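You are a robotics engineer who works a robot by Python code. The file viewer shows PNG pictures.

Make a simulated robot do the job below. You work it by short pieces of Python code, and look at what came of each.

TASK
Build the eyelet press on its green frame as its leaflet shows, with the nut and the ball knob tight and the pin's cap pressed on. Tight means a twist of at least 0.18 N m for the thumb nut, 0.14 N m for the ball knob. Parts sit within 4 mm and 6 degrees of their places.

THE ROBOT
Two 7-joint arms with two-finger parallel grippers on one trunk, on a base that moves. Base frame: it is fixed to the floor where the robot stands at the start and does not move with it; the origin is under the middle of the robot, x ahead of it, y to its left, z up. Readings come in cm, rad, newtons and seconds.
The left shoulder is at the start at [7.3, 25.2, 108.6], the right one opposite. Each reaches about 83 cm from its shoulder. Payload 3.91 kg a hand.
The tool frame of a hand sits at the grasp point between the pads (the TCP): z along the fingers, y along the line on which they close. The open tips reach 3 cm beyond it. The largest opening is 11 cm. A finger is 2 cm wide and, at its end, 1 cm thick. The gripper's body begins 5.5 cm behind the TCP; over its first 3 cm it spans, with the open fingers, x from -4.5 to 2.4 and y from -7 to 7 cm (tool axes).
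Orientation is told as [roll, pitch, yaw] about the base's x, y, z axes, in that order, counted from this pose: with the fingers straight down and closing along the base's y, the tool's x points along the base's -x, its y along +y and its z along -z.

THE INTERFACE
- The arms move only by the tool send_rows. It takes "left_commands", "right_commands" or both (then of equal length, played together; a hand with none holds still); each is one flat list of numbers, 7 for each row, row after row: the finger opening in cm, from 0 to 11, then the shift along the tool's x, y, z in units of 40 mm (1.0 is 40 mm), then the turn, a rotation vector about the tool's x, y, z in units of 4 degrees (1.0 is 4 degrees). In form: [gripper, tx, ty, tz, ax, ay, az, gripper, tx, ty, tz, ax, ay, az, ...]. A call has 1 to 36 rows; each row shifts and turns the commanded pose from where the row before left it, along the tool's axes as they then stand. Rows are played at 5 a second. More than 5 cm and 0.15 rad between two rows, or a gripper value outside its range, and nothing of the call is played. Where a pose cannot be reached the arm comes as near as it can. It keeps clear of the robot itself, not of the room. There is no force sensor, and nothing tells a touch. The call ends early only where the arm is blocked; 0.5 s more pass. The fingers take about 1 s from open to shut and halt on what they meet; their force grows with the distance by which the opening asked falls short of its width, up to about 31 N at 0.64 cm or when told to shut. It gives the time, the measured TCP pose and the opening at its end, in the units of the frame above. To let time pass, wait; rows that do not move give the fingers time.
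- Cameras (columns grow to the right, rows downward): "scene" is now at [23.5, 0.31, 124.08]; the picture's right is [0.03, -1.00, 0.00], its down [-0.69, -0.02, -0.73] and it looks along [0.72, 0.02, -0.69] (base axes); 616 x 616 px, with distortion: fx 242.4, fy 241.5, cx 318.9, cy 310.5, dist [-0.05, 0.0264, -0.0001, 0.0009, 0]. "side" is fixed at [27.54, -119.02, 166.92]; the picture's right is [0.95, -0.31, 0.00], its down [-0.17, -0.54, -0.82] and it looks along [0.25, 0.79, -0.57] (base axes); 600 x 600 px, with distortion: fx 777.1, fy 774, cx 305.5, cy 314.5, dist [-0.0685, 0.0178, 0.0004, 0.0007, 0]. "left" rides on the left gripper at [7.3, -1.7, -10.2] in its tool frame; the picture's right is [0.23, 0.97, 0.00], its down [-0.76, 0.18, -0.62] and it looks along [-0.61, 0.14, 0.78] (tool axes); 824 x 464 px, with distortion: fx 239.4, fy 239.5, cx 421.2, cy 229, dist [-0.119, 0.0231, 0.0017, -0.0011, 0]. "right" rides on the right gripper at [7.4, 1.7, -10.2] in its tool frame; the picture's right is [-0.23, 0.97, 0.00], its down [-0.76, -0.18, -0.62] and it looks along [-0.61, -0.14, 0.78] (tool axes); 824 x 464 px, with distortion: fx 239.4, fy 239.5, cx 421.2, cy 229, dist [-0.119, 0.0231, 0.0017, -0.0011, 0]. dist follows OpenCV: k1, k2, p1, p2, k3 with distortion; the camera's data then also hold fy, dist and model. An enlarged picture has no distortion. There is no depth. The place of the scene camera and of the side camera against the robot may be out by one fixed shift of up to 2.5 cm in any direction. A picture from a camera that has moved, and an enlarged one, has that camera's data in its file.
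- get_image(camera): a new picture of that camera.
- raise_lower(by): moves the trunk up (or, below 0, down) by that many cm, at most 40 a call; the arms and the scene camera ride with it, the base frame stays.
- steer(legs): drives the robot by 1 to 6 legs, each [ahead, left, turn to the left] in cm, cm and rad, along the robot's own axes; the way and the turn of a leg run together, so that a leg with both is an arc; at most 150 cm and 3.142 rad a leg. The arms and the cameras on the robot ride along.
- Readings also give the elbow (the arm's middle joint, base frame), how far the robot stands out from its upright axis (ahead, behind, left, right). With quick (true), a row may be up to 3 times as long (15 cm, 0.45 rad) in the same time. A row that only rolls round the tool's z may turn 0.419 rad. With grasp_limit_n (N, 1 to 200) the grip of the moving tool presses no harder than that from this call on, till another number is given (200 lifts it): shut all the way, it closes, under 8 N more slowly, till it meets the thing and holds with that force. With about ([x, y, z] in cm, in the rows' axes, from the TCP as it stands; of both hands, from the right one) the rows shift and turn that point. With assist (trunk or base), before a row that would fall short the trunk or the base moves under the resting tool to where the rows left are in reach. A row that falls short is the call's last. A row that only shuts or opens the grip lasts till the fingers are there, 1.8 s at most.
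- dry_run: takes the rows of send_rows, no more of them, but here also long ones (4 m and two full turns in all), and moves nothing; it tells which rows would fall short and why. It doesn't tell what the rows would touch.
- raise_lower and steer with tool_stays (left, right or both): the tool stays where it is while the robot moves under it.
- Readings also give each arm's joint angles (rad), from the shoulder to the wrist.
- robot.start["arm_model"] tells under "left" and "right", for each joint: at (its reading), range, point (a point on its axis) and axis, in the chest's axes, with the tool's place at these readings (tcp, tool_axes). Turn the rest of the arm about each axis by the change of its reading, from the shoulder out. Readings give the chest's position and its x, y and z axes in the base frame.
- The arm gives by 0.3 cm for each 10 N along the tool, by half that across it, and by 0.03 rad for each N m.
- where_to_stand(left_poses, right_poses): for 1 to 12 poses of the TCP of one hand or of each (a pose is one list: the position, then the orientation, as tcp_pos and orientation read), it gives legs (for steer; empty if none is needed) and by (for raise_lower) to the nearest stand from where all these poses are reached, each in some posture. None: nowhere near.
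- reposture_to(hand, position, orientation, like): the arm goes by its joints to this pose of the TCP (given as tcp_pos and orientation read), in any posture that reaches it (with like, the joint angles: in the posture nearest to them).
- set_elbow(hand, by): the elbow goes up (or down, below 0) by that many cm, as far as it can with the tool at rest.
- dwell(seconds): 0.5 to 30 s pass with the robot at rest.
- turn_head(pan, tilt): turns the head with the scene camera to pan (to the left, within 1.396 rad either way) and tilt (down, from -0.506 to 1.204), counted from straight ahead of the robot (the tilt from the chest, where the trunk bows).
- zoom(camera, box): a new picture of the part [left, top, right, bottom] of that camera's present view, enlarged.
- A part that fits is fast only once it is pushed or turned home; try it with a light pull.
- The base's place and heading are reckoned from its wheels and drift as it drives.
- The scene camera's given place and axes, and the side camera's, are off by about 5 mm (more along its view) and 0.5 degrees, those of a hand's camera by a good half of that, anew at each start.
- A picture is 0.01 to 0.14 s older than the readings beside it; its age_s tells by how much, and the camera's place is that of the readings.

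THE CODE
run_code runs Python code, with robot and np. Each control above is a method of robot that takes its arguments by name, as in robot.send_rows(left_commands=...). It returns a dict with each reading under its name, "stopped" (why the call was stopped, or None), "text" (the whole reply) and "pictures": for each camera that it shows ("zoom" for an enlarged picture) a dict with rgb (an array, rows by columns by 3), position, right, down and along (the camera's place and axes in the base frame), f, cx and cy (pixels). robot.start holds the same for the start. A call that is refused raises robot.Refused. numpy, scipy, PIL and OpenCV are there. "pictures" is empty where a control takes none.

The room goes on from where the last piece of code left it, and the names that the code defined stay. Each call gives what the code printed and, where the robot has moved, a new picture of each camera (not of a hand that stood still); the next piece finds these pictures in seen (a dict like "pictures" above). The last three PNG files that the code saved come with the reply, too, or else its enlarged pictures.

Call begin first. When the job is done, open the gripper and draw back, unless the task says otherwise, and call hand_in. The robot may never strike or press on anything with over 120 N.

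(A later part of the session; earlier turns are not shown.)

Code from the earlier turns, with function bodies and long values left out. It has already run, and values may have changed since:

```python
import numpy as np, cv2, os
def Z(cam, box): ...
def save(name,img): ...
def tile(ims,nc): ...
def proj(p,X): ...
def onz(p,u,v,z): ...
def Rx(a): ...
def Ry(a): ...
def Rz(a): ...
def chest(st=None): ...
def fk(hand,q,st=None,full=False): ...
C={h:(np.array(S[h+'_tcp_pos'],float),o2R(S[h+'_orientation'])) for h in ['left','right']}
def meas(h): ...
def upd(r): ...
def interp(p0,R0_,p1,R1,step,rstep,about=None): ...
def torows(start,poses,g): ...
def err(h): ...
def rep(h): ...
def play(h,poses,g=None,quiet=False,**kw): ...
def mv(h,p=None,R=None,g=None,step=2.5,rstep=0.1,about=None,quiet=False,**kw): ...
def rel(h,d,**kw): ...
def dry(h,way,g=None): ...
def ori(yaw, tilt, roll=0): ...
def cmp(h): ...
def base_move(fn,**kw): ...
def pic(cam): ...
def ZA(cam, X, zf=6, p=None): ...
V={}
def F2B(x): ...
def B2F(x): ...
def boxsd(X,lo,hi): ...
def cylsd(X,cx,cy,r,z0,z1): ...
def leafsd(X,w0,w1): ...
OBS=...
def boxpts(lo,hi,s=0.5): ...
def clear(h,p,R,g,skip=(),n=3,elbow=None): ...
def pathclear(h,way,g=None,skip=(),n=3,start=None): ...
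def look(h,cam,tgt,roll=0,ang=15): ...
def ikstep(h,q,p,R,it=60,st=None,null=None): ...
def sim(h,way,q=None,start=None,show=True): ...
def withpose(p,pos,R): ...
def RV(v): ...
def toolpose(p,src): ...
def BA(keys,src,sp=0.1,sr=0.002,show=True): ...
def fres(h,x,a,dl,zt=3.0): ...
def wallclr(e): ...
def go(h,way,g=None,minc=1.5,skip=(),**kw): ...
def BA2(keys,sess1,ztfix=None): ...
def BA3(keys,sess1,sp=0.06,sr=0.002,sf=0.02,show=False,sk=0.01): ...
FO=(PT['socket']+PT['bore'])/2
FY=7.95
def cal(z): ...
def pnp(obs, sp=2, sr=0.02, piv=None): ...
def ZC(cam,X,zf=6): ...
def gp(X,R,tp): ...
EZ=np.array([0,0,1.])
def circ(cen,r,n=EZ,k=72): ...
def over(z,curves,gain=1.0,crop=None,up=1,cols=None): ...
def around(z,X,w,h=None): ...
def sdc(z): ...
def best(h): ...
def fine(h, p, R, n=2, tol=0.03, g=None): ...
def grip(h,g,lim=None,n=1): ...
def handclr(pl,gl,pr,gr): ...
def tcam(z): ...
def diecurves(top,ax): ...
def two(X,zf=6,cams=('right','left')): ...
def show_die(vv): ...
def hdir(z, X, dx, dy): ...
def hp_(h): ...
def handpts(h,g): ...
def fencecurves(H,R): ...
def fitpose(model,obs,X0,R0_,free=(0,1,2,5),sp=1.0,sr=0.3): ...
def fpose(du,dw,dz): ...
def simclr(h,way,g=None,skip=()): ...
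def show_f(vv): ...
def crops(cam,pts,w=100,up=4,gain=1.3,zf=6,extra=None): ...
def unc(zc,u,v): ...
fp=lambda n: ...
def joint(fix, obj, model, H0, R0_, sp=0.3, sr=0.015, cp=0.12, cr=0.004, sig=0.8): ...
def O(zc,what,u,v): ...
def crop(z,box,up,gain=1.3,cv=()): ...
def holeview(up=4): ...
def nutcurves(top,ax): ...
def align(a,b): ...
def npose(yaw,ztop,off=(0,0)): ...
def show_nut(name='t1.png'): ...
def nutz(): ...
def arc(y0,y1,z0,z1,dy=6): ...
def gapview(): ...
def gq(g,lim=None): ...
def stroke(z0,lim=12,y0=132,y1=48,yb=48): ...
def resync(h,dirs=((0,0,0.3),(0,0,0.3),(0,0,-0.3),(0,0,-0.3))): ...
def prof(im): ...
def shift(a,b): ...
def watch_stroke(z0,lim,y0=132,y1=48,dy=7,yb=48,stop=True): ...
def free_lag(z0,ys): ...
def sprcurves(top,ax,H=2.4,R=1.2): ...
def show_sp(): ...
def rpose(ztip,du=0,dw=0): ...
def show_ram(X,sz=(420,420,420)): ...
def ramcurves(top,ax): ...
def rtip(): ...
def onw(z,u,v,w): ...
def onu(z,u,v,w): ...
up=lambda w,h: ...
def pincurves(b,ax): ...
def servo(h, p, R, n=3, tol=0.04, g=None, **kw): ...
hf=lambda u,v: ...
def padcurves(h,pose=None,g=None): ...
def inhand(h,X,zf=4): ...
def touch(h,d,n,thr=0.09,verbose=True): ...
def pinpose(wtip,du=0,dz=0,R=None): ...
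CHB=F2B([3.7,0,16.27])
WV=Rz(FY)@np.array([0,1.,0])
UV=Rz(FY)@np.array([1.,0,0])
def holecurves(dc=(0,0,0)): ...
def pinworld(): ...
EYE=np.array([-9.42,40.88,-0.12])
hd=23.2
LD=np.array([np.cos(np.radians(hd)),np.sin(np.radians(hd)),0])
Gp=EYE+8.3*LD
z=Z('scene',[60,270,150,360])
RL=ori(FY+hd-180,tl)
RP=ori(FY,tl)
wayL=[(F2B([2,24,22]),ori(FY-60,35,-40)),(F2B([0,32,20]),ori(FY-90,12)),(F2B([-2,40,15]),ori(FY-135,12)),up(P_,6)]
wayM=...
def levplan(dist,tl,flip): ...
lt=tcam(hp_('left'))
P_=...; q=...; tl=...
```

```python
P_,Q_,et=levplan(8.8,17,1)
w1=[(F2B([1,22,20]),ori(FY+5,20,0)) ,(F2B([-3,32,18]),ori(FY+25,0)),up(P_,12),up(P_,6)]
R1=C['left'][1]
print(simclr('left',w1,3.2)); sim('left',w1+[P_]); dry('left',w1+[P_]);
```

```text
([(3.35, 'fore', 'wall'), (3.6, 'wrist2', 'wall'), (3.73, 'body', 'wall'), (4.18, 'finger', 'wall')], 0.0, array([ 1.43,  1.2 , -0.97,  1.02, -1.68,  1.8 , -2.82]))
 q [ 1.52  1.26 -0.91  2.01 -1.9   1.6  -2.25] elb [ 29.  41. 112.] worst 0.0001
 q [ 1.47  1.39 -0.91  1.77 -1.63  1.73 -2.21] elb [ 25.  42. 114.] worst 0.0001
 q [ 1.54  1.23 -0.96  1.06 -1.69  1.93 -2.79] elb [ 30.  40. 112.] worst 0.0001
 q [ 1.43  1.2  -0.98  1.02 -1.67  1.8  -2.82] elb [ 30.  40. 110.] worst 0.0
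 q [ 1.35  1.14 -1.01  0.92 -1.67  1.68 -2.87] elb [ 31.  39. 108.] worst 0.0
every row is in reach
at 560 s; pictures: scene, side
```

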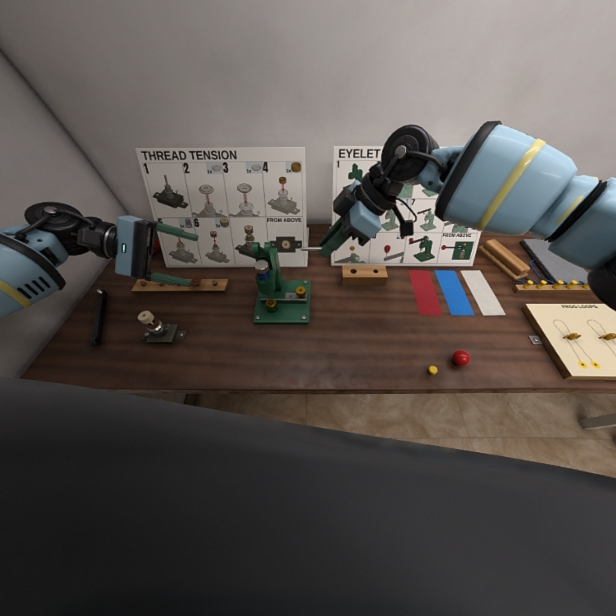

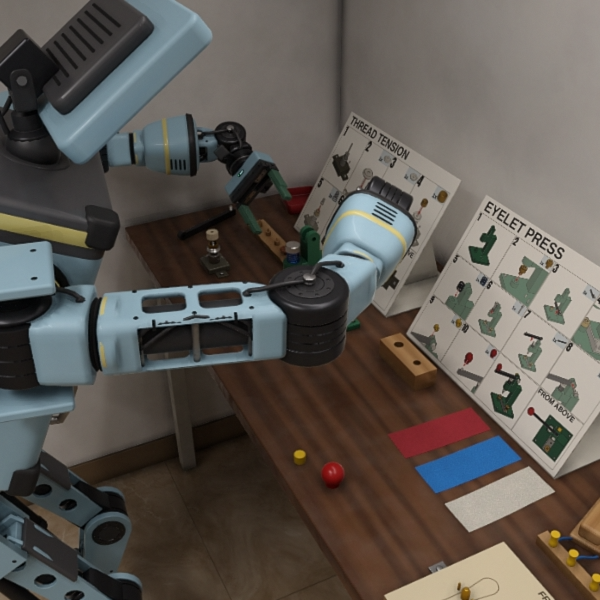

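```python
go('left',w1[:2],g=3.2)
def levcurves(E,d,upv=EZ):
    s_=np.cross(upv,d); s_/=np.linalg.norm(s_); n_=np.cross(d,s_)
    return [circ(E+0.6*s_,1.08,s_),circ(E-0.6*s_,1.08,s_),circ(E+0.6*s_,0.42,s_),circ(E-0.6*s_,0.42,s_),np.array([E+0.6*s_+0.5*n_,E+0.6*s_+0.5*n_+17*d,E-0.6*s_+0.5*n_+17*d,E-0.6*s_+0.5*n_]),circ(E+16*d+1.4*n_,0.3,n_)]
LDB=Rz(FY)@LD
l=ZC('left',F2B(EYE+8*LD),2); V['l2']=l
save('a.png',over(l,levcurves(F2B(EYE),LDB),1.5,up=2))
```

```text
clear [(5.08, 'fore', 'wall'), (6.94, 'finger', 'tension'), (7.95, 'body', 'tension')]
left tcp [54.19 34.56 99.55] err [-0.239  0.202  0.17 ] rot [0.033 0.159 0.453] grip 3.14 q [1.431, 1.389, -0.866, 1.775, -1.637, 1.74, -2.206] elb [24.79, 42.29, 113.69]
at 565 s; pictures: scene, left, side, a.png
```

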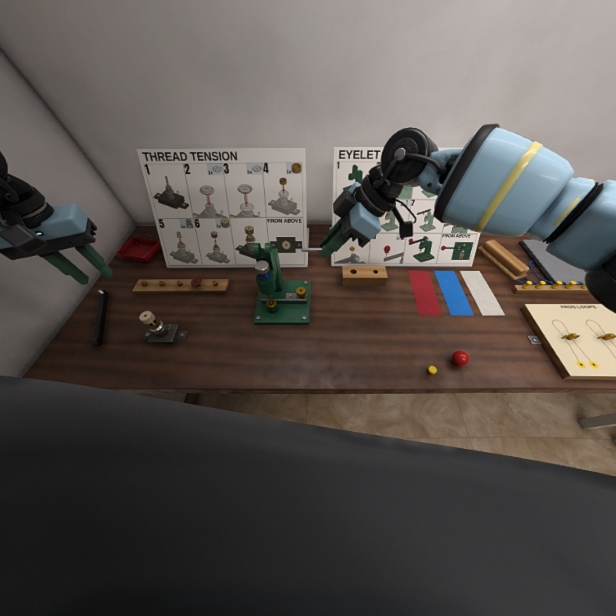

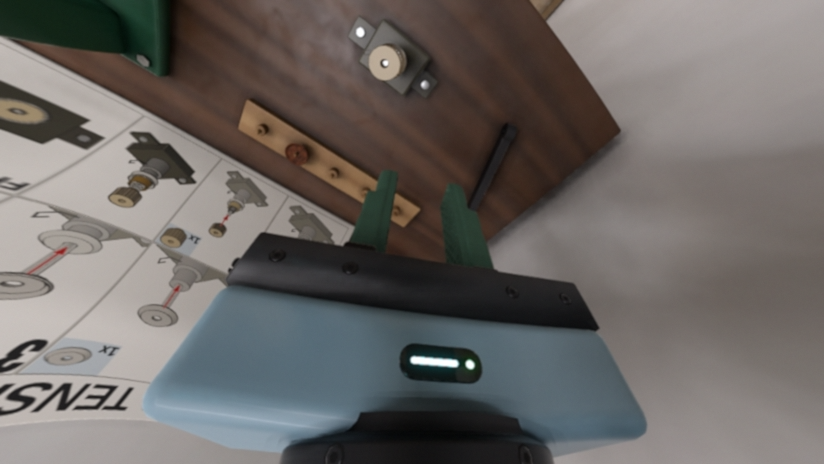

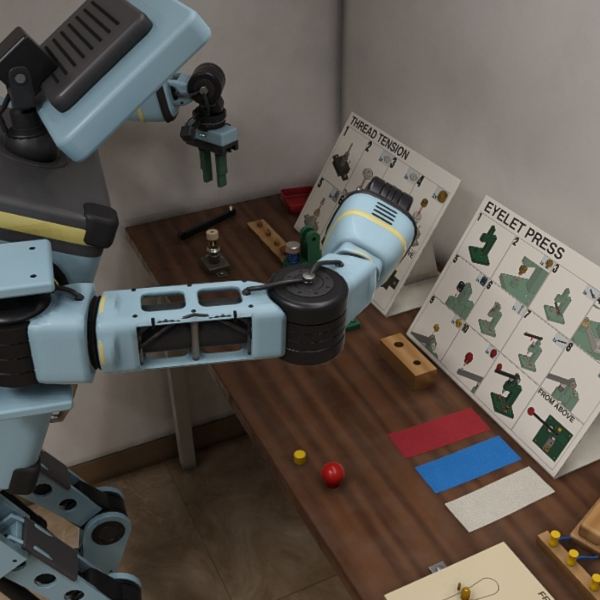

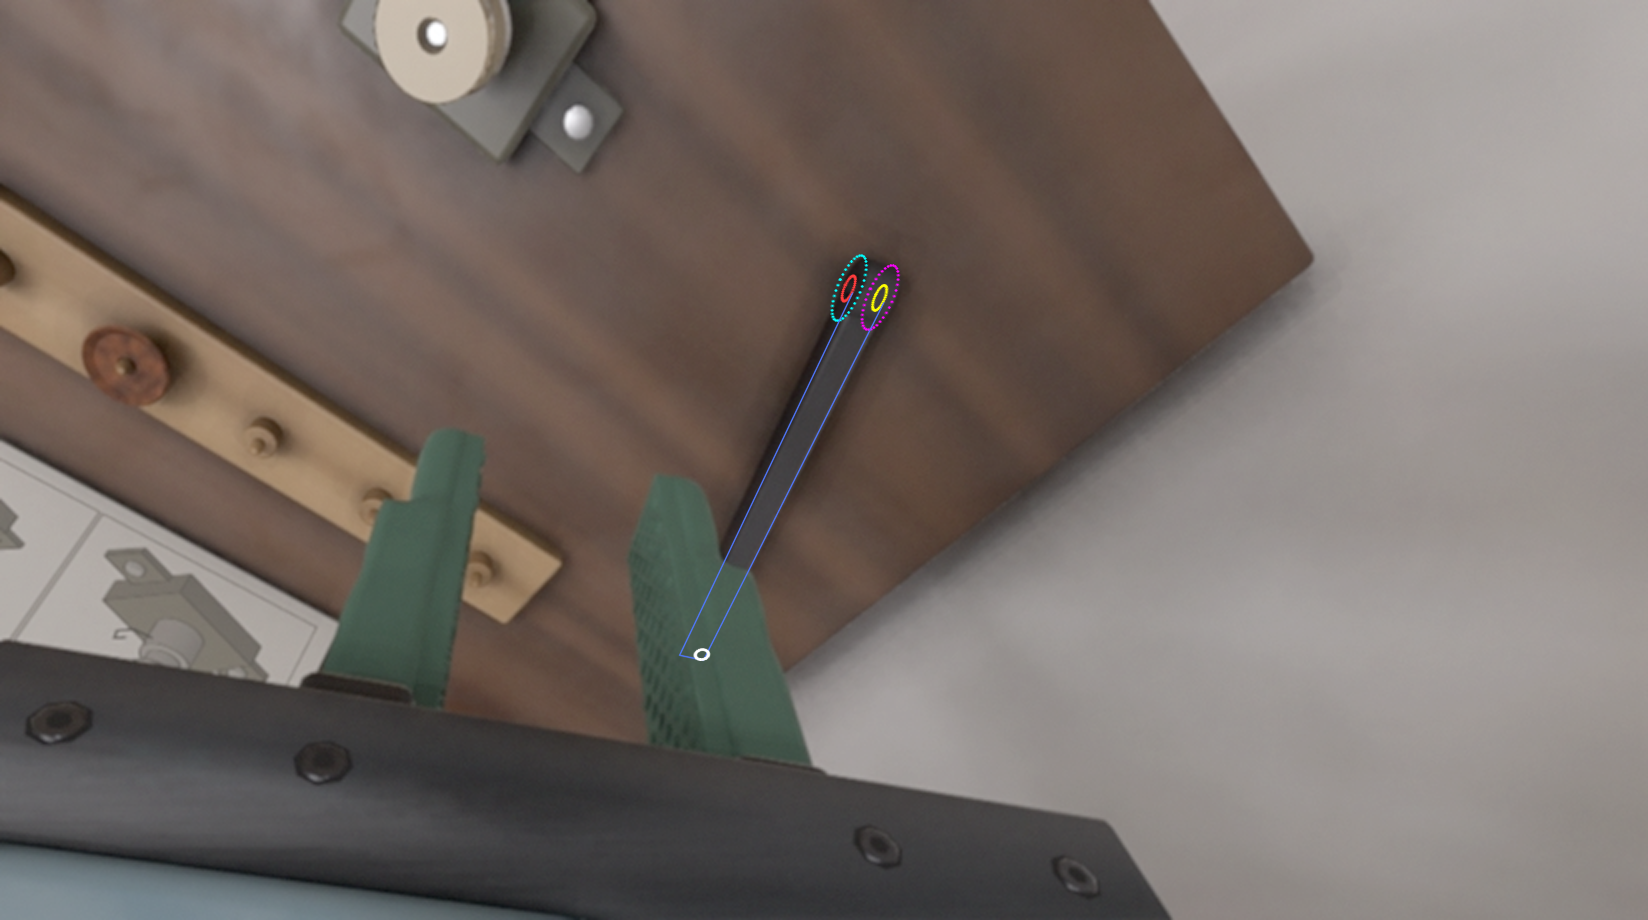

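```python
for uv in [(1313,260),(790,668),(1050,470)]: print(B2F(onz(l,*hf(*uv),FO[2]-1.2)))
go('left',w1[2:],g=3.2,step=2)
l=ZC('left',F2B(EYE+8*LD),2); V['l3']=l
save('a.png',over(l,levcurves(F2B(EYE),LDB),1.6,up=2))
s=ZC('side',F2B(EYE+8*LD),6); save('b.png',over(s,levcurves(F2B(EYE),LDB),1.6,up=2))
```

```text
[-20.055  52.977  -1.2  ]
[ 4.478 53.102 -1.2  ]
[-9.737 53.234 -1.2  ]
clear [(3.38, 'fore', 'wall'), (3.6, 'wrist2', 'wall'), (3.73, 'body', 'wall')]
left tcp [54.37 46.64 89.46] err [ 0.076 -0.128  0.017] rot [ 0.021 -0.035  0.133] grip 3.14 q [1.396, 1.185, -0.93, 1.014, -1.7, 1.808, -2.817] elb [30.14, 39.72, 109.78]
at 567 s; pictures: scene, left, side, a.png, b.png
```

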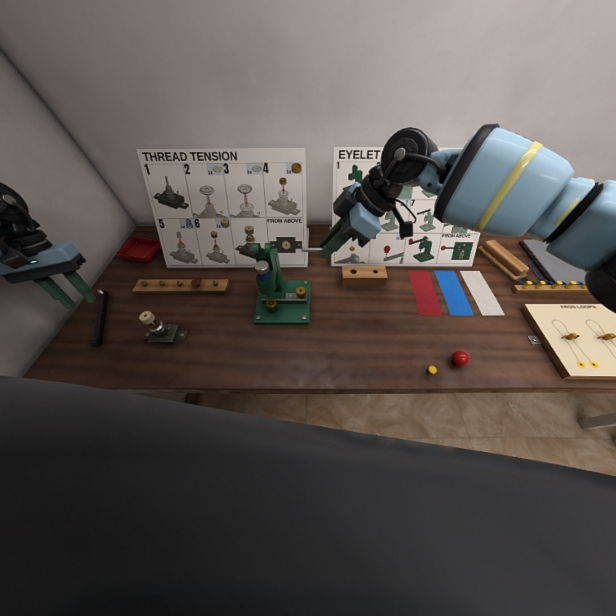

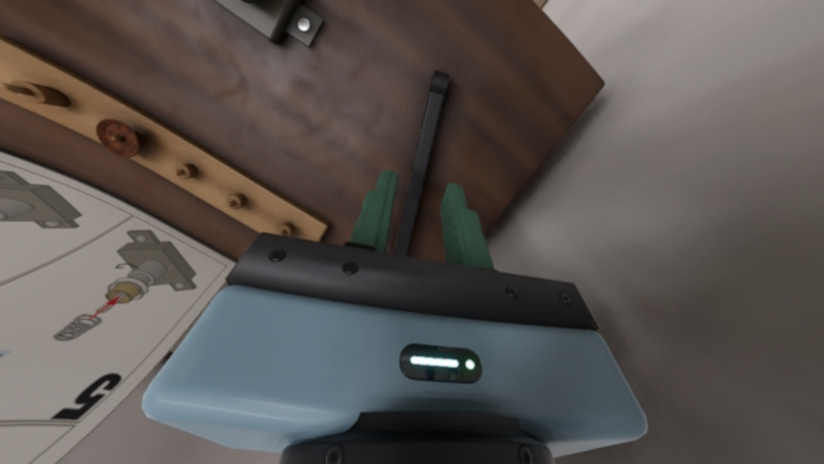

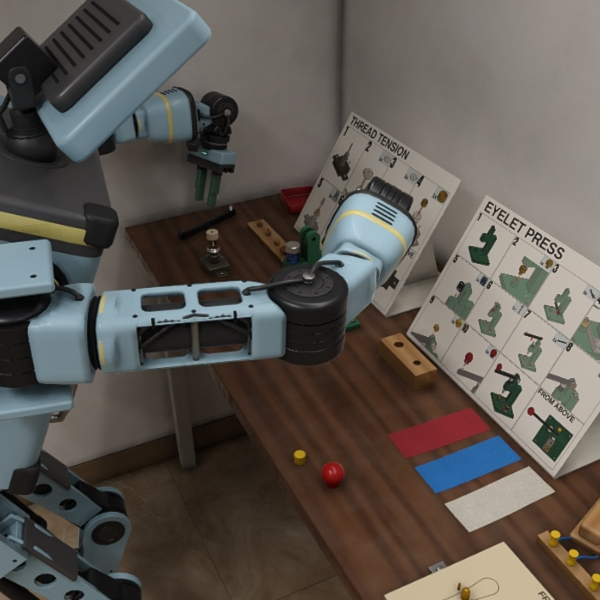

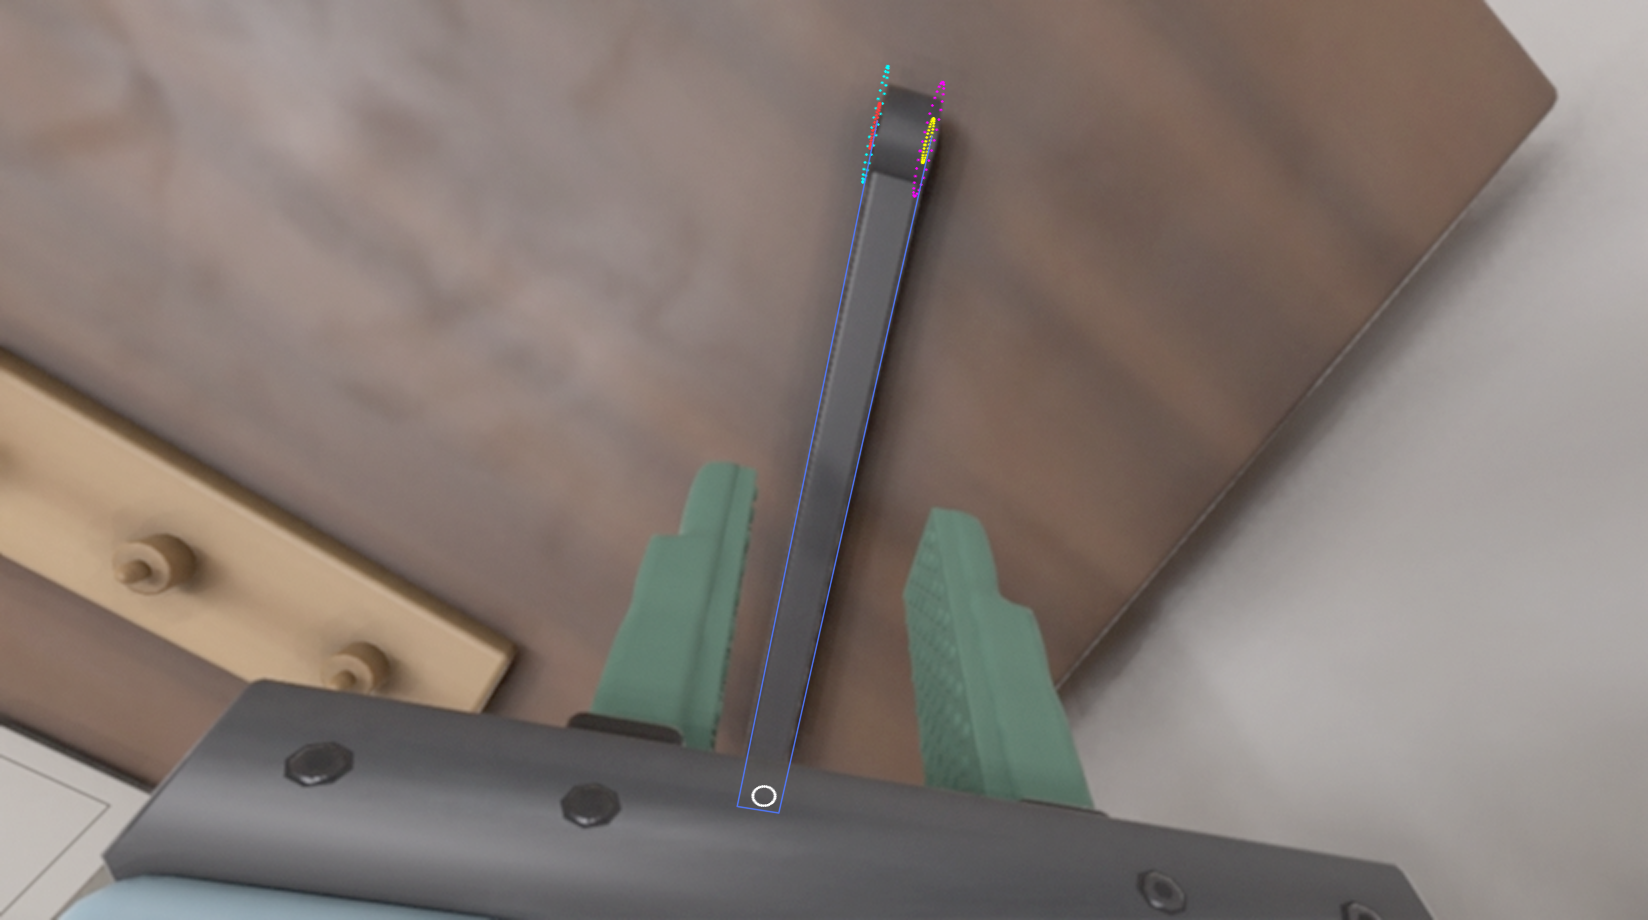

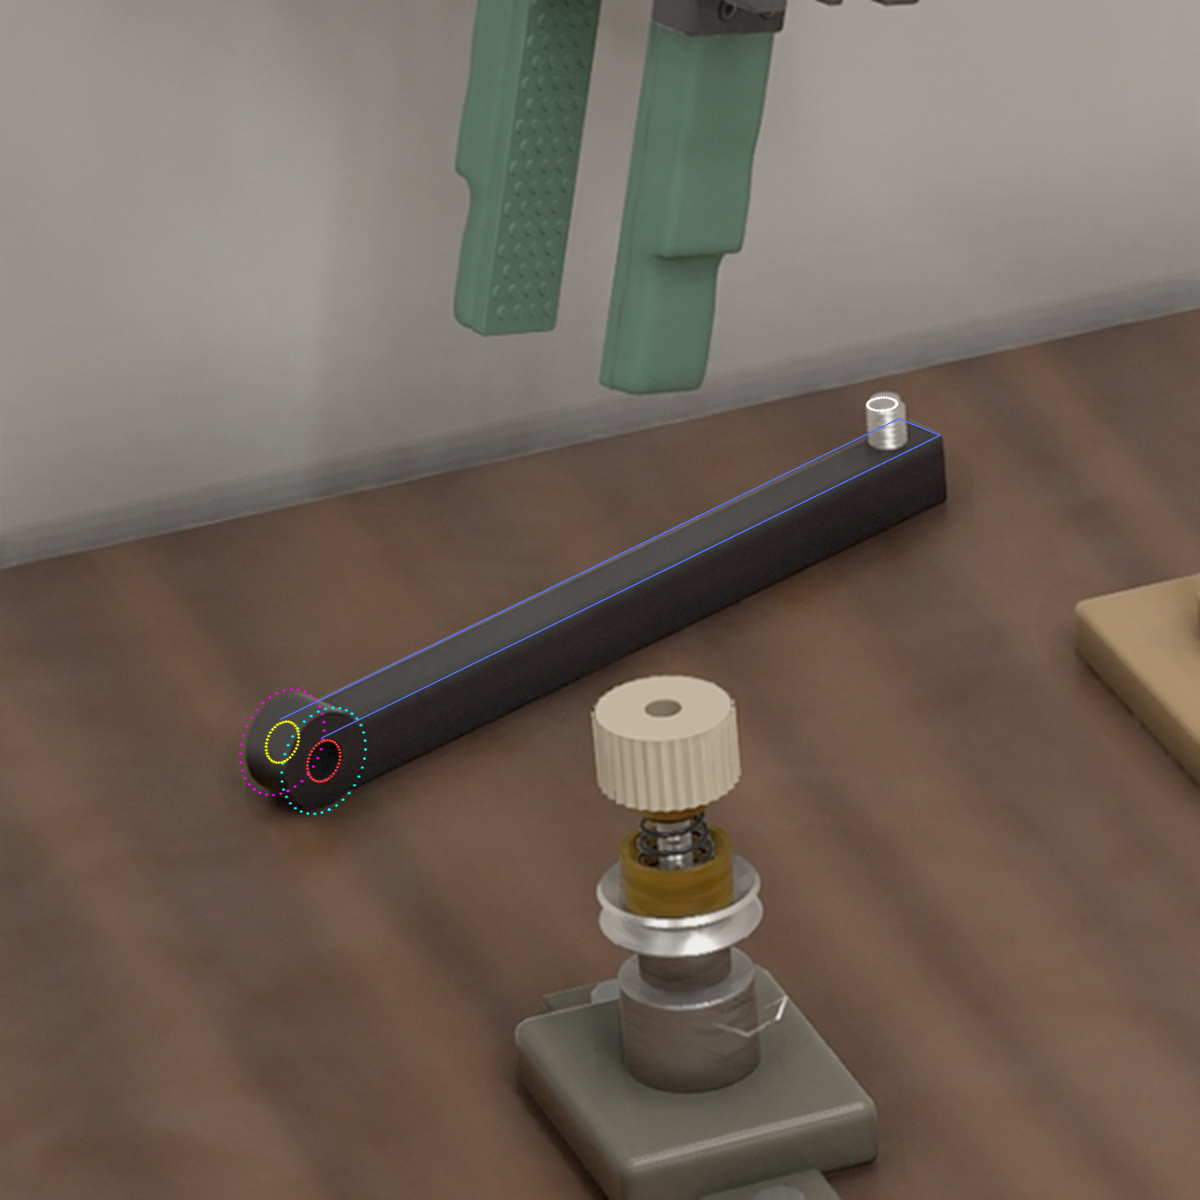

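```python
EYE=EYE+0.15*LD+[0,0,-0.05]
P_,Q_,et=levplan(8.8,17,1)
go('left',[up(P_,1.2)],g=3.2,step=1.2,skip=('lever',),minc=0.8)
servo('left',P_[0]+[0,0,0.5],P_[1],n=2,tol=0.08)
l=ZC('left',F2B(EYE+4*LD),2); V['l4']=l
save('a.png',over(l,levcurves(F2B(EYE),LDB),1.6,up=2))
s=ZC('side',F2B(EYE+8*LD),6); save('b.png',over(s,[],1.6,up=2))
```

```text
clear [(1.3, 'finger', 'table'), (3.49, 'fore', 'wall'), (3.54, 'wrist2', 'wall')]
left tcp [54.3  46.69 84.66] err [-0.122 -0.155  0.017] rot [ 0.021 -0.035  0.133] grip 3.14 q [1.332, 1.138, -0.946, 0.937, -1.705, 1.71, -2.859] elb [30.41, 39.02, 107.8]
servo left left over [-0.064  0.023  0.017] [ 0.006  0.13  -0.085]
at 570 s; pictures: scene, left, side, a.png, b.png
```

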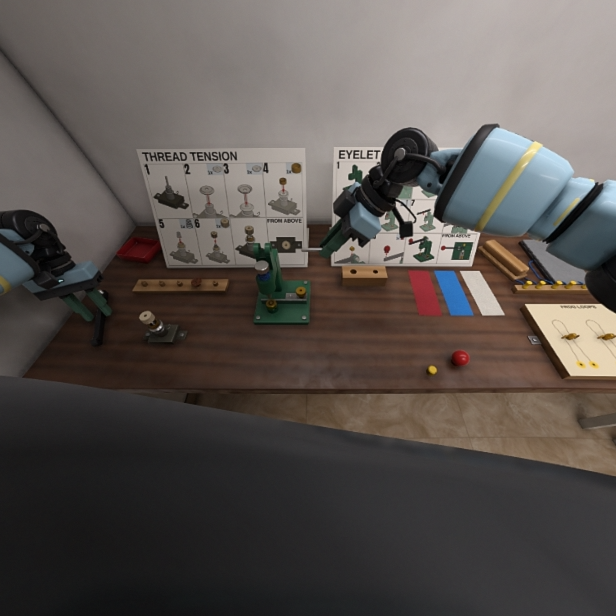

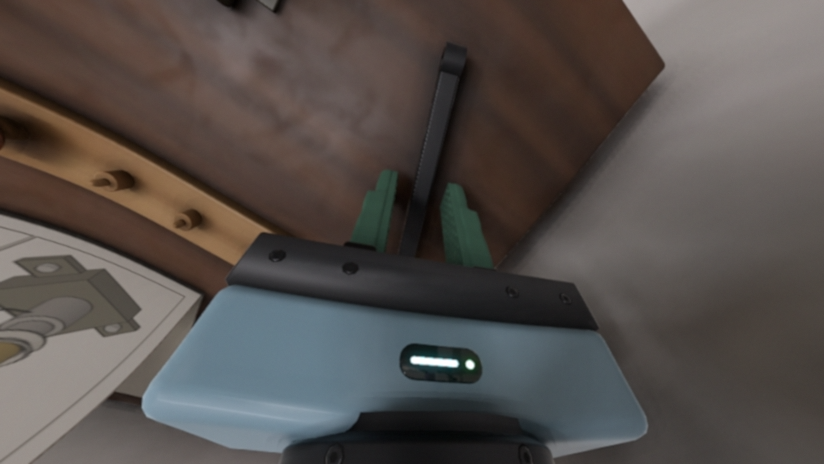

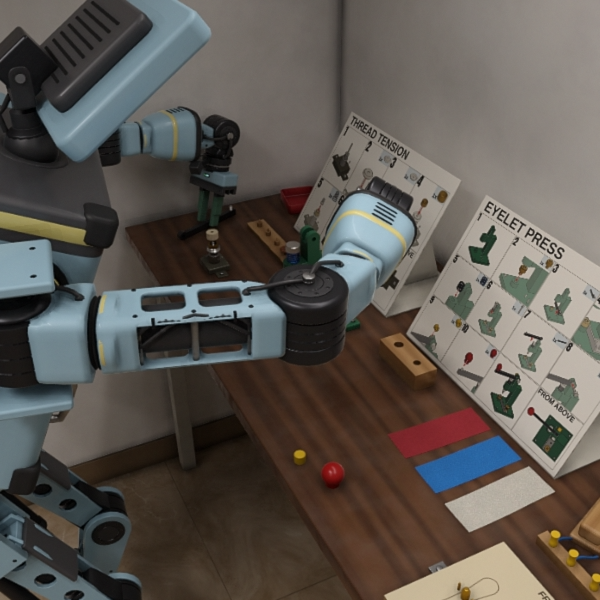

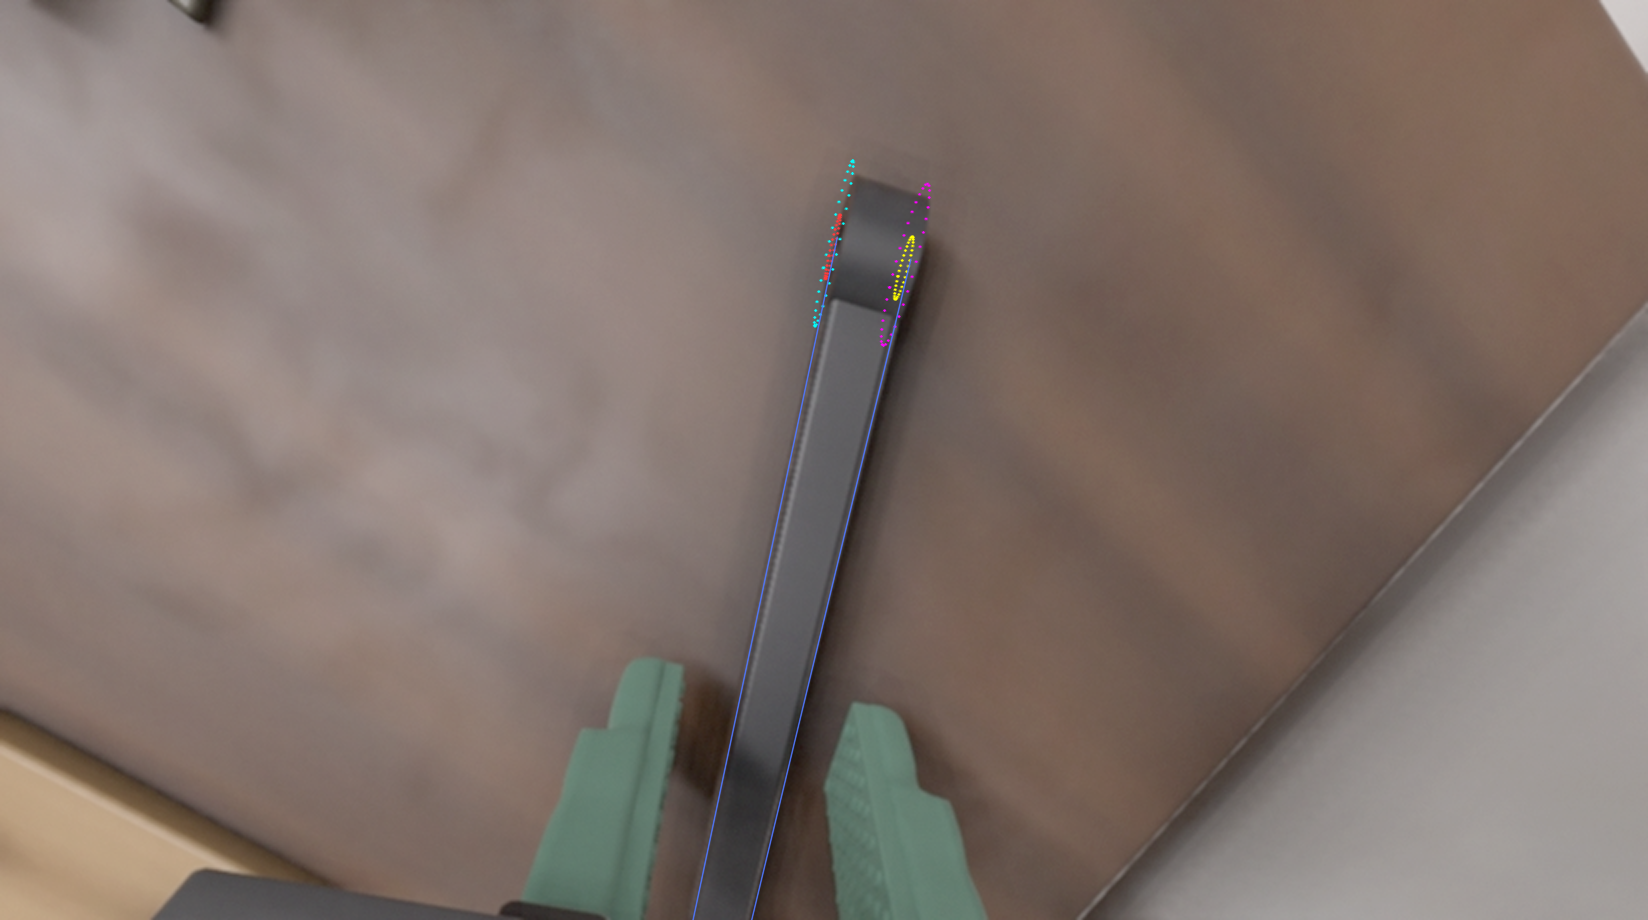

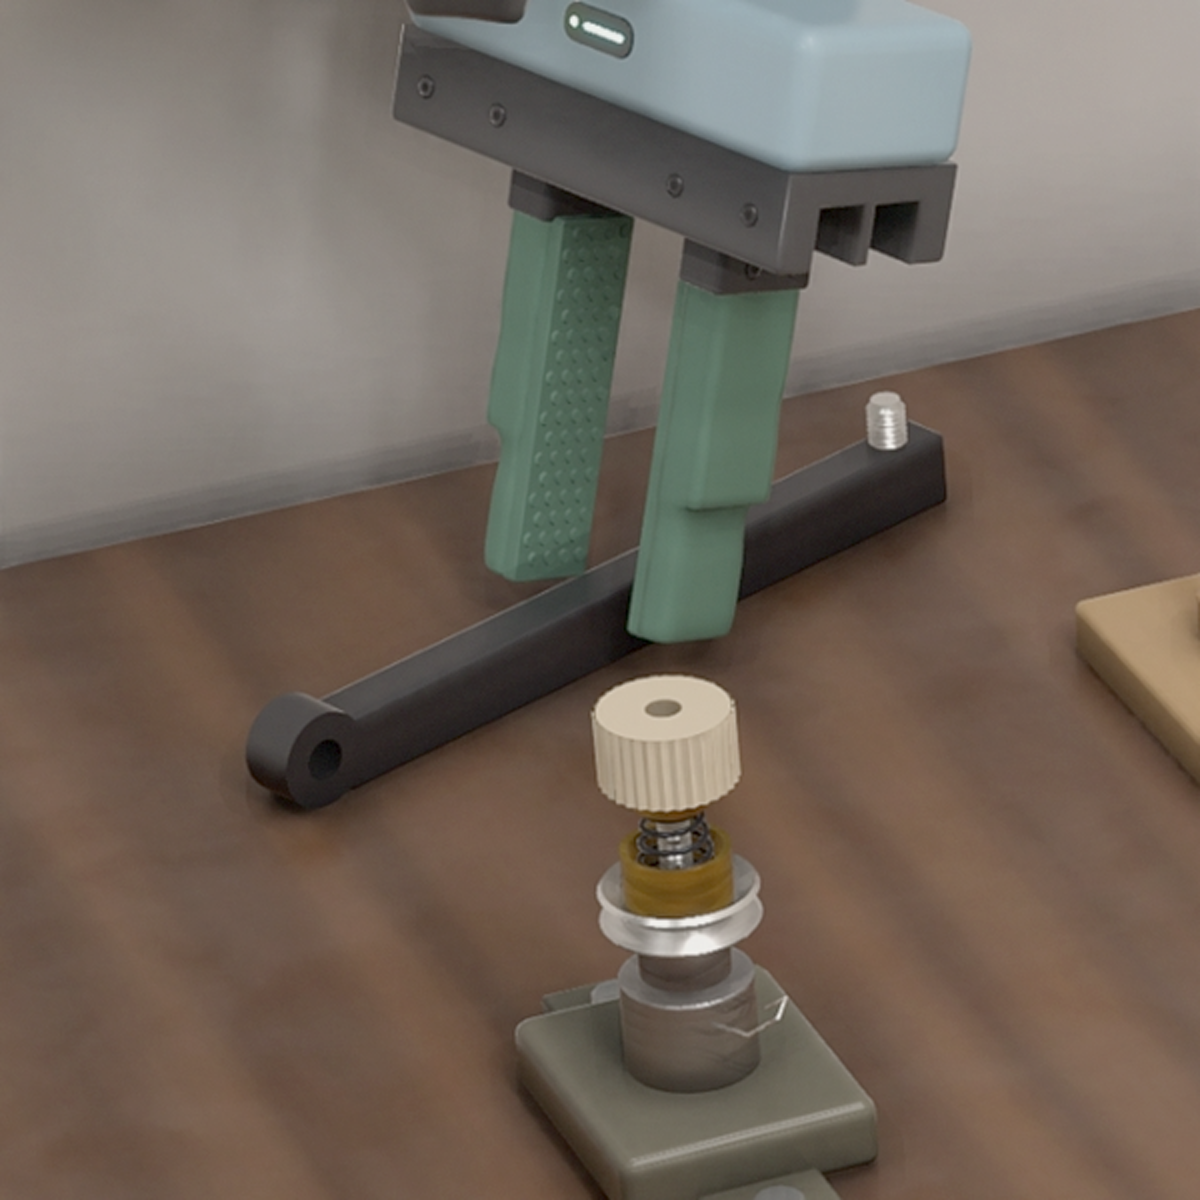

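```python
touch('left',[0,0,-0.2],2,thr=0.15)
grip('left',1.8,8); grip('left',0,8,n=2); grip('left',0,200,n=3)
p,R=best('left'); print('corner above table',(p+R@[-1,0,2.95])[2]-(FO[2]-1.2))
EYE=EYE+0.2*LD
E_t=R.T@(F2B(EYE)-p); D_t=R.T@LDB; U_t=R.T@EZ; print(E_t,D_t,U_t)
l0=inhand('left',E_t+2*D_t,3); V['l5']=l0; s0=ZC('side',F2B(EYE+8*LD),6); V['s5']=s0
rel('left',[0,0,3],step=0.6)
l=inhand('left',E_t+2*D_t,3); V['l6']=l
save('a.png',tile([over(x,levcurves(E_t,D_t,U_t),1.6) for x in (l0,l)],2))
p,R=best('left'); s=ZC('side',p+R@(E_t+8*D_t),6); save('b.png',over(s,levcurves(p+R@E_t,R@D_t,R@U_t),1.6,up=2))
```

```text
0 [54.5  46.83 83.68] lag -0.046 rot [ 0.03 -0.43  0.35] g 3.14
1 [54.48 46.95 83.52] lag -0.009 rot [ 0.04 -0.43  0.39] g 3.14
grip left 1.92 err [-0.108 -0.103  0.024] [0.024 0.084 0.247]
grip left 1.17 err [-0.118 -0.103  0.034] [ 0.113 -0.063  0.247]
grip left 1.15 err [-0.118 -0.103  0.034] [ 0.019 -0.12   0.281]
corner above table 0.25198297614966236
[ 7.48  -0.008  4.761] [-0.955 -0.001 -0.296] [ 0.296  0.001 -0.955]
left tcp [54.41 46.99 86.28] err [-0.268  0.037 -0.236] rot [ 0.019 -0.12   0.281] grip 1.15 q [1.367, 1.147, -0.944, 0.941, -1.714, 1.754, -2.857] elb [30.3, 39.33, 108.47]
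at 575 s; pictures: scene, left, side, a.png, b.png
```

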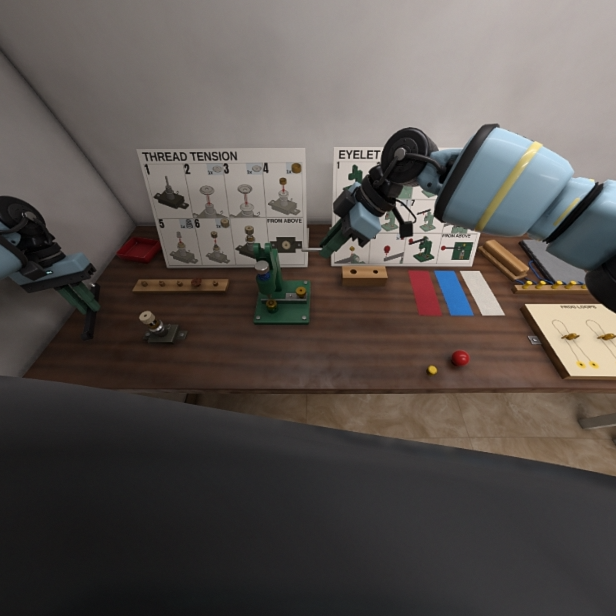

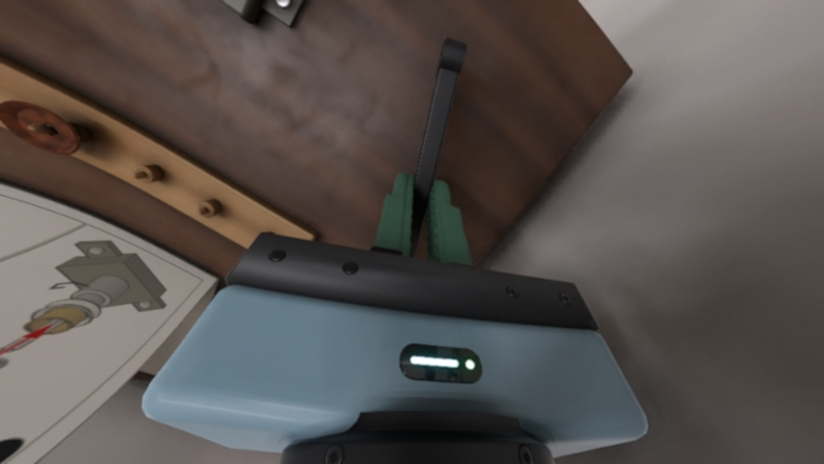

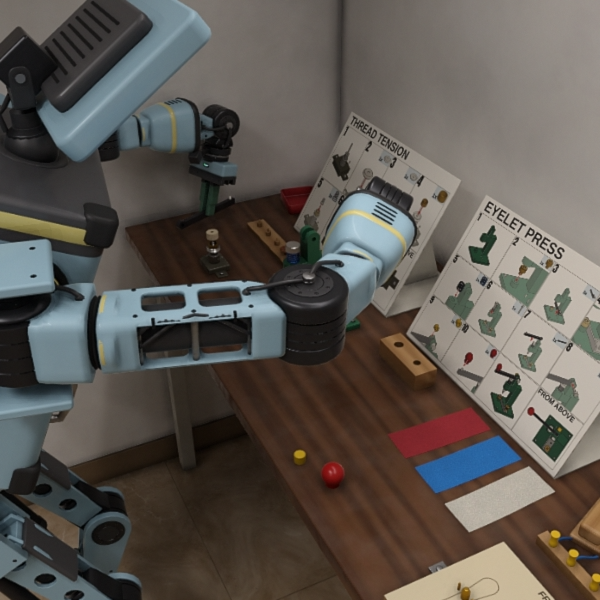

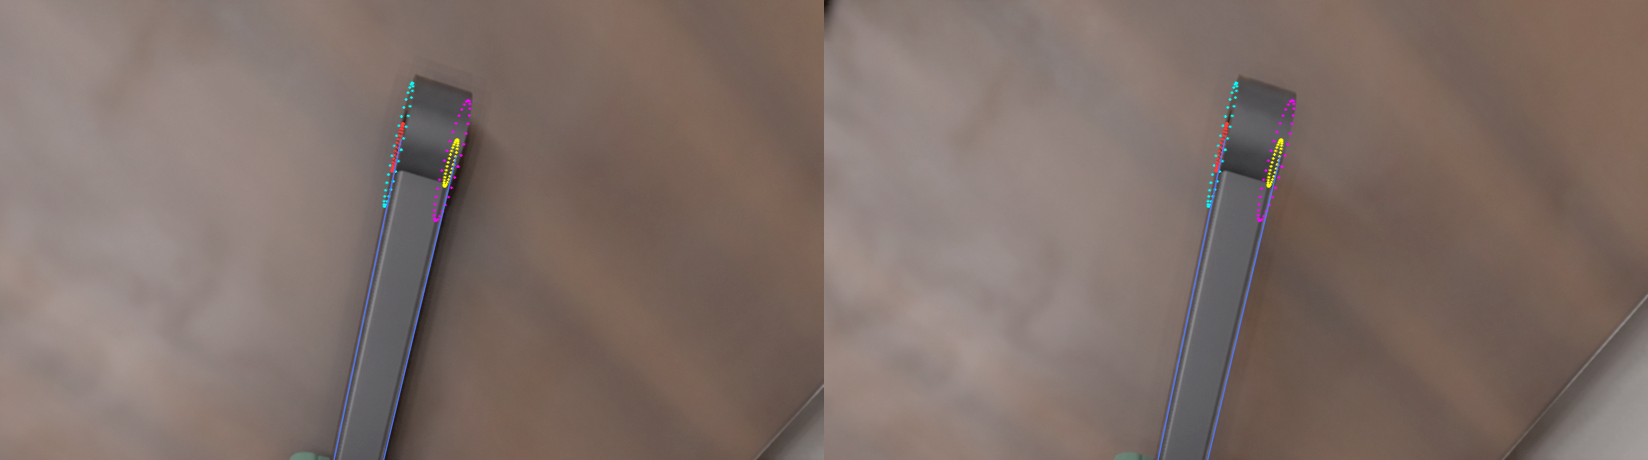

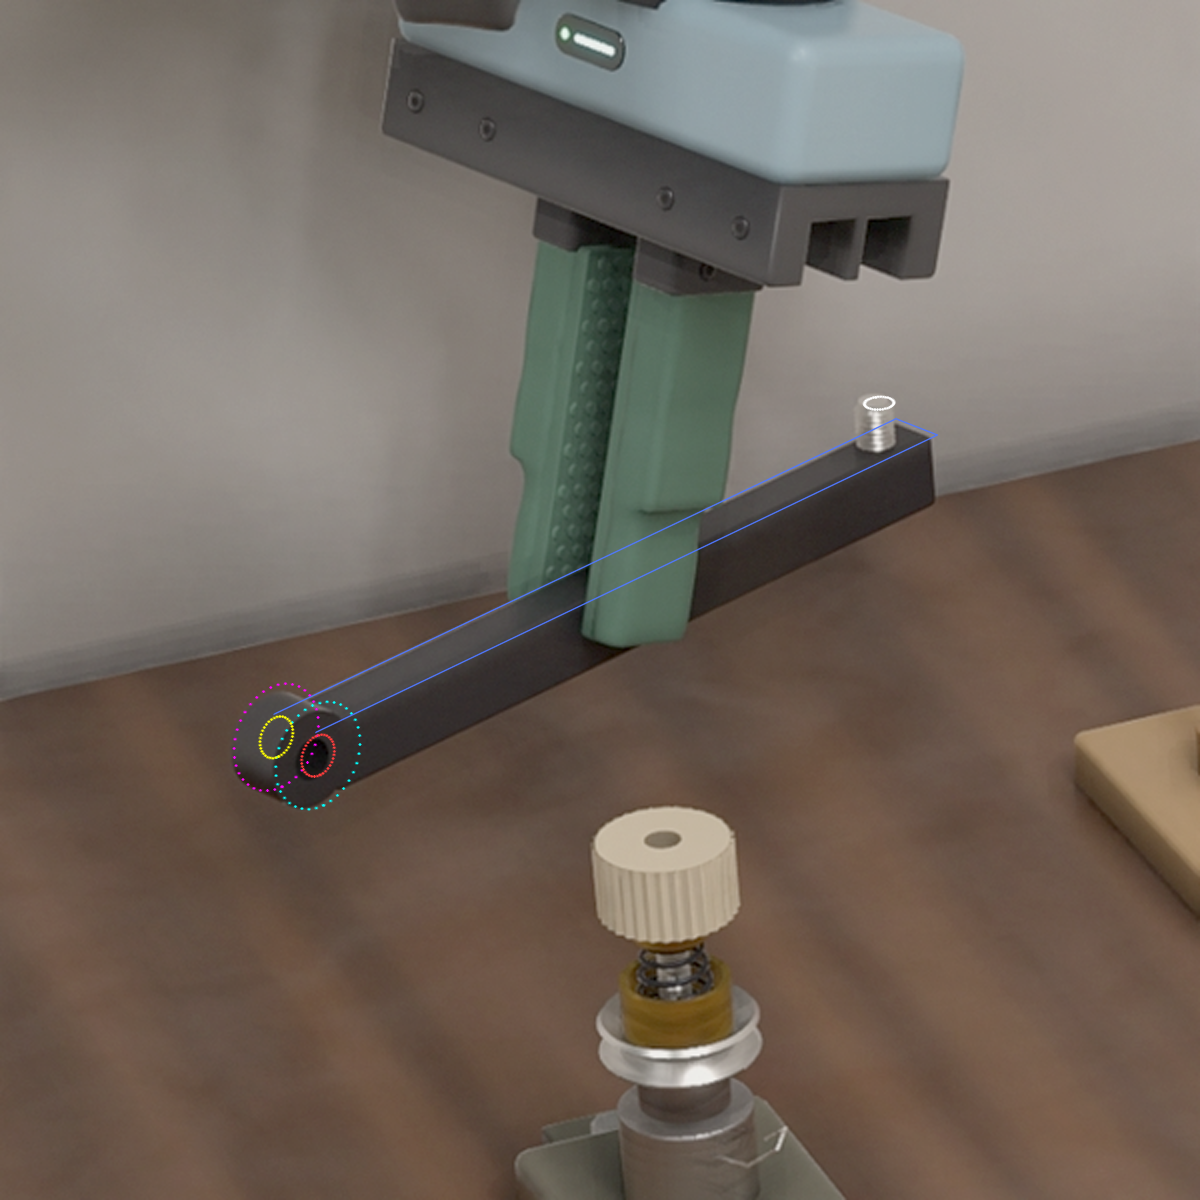

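```python
E_t=E_t-0.2*D_t; E_t[1]=0; D_t[1]=0; U_t[1]=0
tlv=np.degrees(np.arctan2(-D_t[2],-D_t[0])); print(tlv)
RP=ori(FY+180,-tlv); print(B2F(FO+RP@D_t)-B2F(FO))
def levpose(du=0,dw=0,dz=0,R=None): return gp(F2B([3.7+du,dw,16.27+dz]),RP if R is None else R,E_t)
OBS.pop('lever',None)
y=FY+hd
w2=[up(C['left'],8),(F2B([-3,36,17]),ori(y,-tlv)),(F2B([-4,29,23]),ori(y+35,-tlv)),(F2B([-6,22,26]),ori(y+80,-tlv)),(F2B([-6,14,26]),ori(y+125,-tlv)),(F2B([-5,6,25]),RP),levpose(dz=5)]
print(simclr('left',w2)); sim('left',w2+[levpose()])
def levclr(way):
    cur=C['left']; b=(99,None)
    for p,R in way:
        for pp,RR in interp(*cur,p,R,1.5,0.08):
            X=B2F(np.array([pp+RR@(E_t+t*D_t) for t in np.linspace(0,17,18)]))
            for o,f in OBS.items():
                m=f(X).min()-1.3
                if m<b[0]: b=(m,o)
        cur=(p,R)
    return b
print(levclr(w2[:]))
```

```text
17.202809616890395
[-1.  0.  0.]
([(3.38, 'fore', 'wall'), (3.51, 'wrist2', 'wall'), (3.62, 'body', 'wall'), (4.5, 'finger', 'table')], 0.0, array([ 1.73,  0.68, -1.03,  2.12, -1.88,  1.96,  1.41]))
 q [ 1.51  1.19 -0.92  1.01 -1.73  1.93 -2.82] elb [ 30.  40. 111.] worst 0.0001
 q [ 1.46  1.26 -0.86  1.41 -1.57  1.98 -2.46] elb [ 28.  41. 112.] worst 0.0001
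 q [ 1.5   1.3  -0.78  1.64 -1.36  1.92 -1.61] elb [ 27.  41. 113.] worst 0.0
 q [ 1.51  1.38 -0.74  1.96 -1.34  1.69 -0.59] elb [ 25.  42. 114.] worst 0.0001
 q [ 1.61  1.19 -0.81  2.19 -1.61  1.72  0.51] elb [ 31.  40. 113.] worst 0.0001
 q [ 1.71  0.86 -0.95  2.17 -1.81  1.94  1.29] elb [ 40.  33. 111.] worst 0.0001
 q [ 1.72  0.68 -1.03  2.12 -1.89  1.96  1.4 ] elb [ 43.  29. 111.] worst 0.0
 q [ 1.63  0.71 -1.09  2.15 -1.99  1.88  1.4 ] elb [ 42.  29. 108.] worst 0.0
(np.float64(2.2700000000000005), 'clevis')
at 575 s; pictures: none, as the robot has not moved
```

```python
go('left',w2[:3],step=2,rstep=0.08)
go('left',w2[3:],step=2,rstep=0.08)
def levworld():
    p,R=best('left'); return levcurves(p+R@E_t,R@D_t,R@U_t)
def slotcurves(): return [circ(F2B([3.7,w_,16.27]),1.45,WV) for w_ in (-1.6,-0.66,0.66,1.6)]
l=ZC('left',CHB-2*UV,2.5); V['l7']=l
save('a.png',over(l,slotcurves()+levworld()[:2]+[circ(F2B([0,0,15.2]),1.38)],1.6,up=2))
sc=ZC('scene',CHB+[0,0,2]-3*UV,6); s=ZC('side',CHB+[0,0,2]-4*UV,6); save('c.png',tile([over(x,holecurves()[:2]+levworld(),1.5,up=1.4) for x in (sc,s)],2))
z=ZC('right',CHB+[0,0,1],3); save('b.png',over(z,holecurves()+levworld(),1.5,up=2))
```

```text
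clear [(3.38, 'fore', 'wall'), (3.51, 'wrist2', 'wall'), (3.62, 'body', 'wall')]
left tcp [ 53.7   31.15 104.38] err [-0.154 -0.098  0.   ] rot [ 0.319 -0.02   0.394] grip 1.15 q [1.531, 1.318, -0.82, 1.649, -1.353, 1.904, -1.599] elb [26.66, 41.75, 113.57]
clear [(4.99, 'fore', 'wall'), (5.94, 'finger', 'spring'), (6.44, 'finger', 'clevis')]
left tcp [ 56.85   2.29 104.95] err [ 0.028 -0.091 -0.036] rot [0.144 0.151 0.385] grip 1.15 q [1.955, 0.75, -1.297, 2.122, -1.77, 1.778, 1.466] elb [42.93, 30.2, 115.96]
at 586 s; pictures: scene, left, side, a.png, c.png, b.png
```

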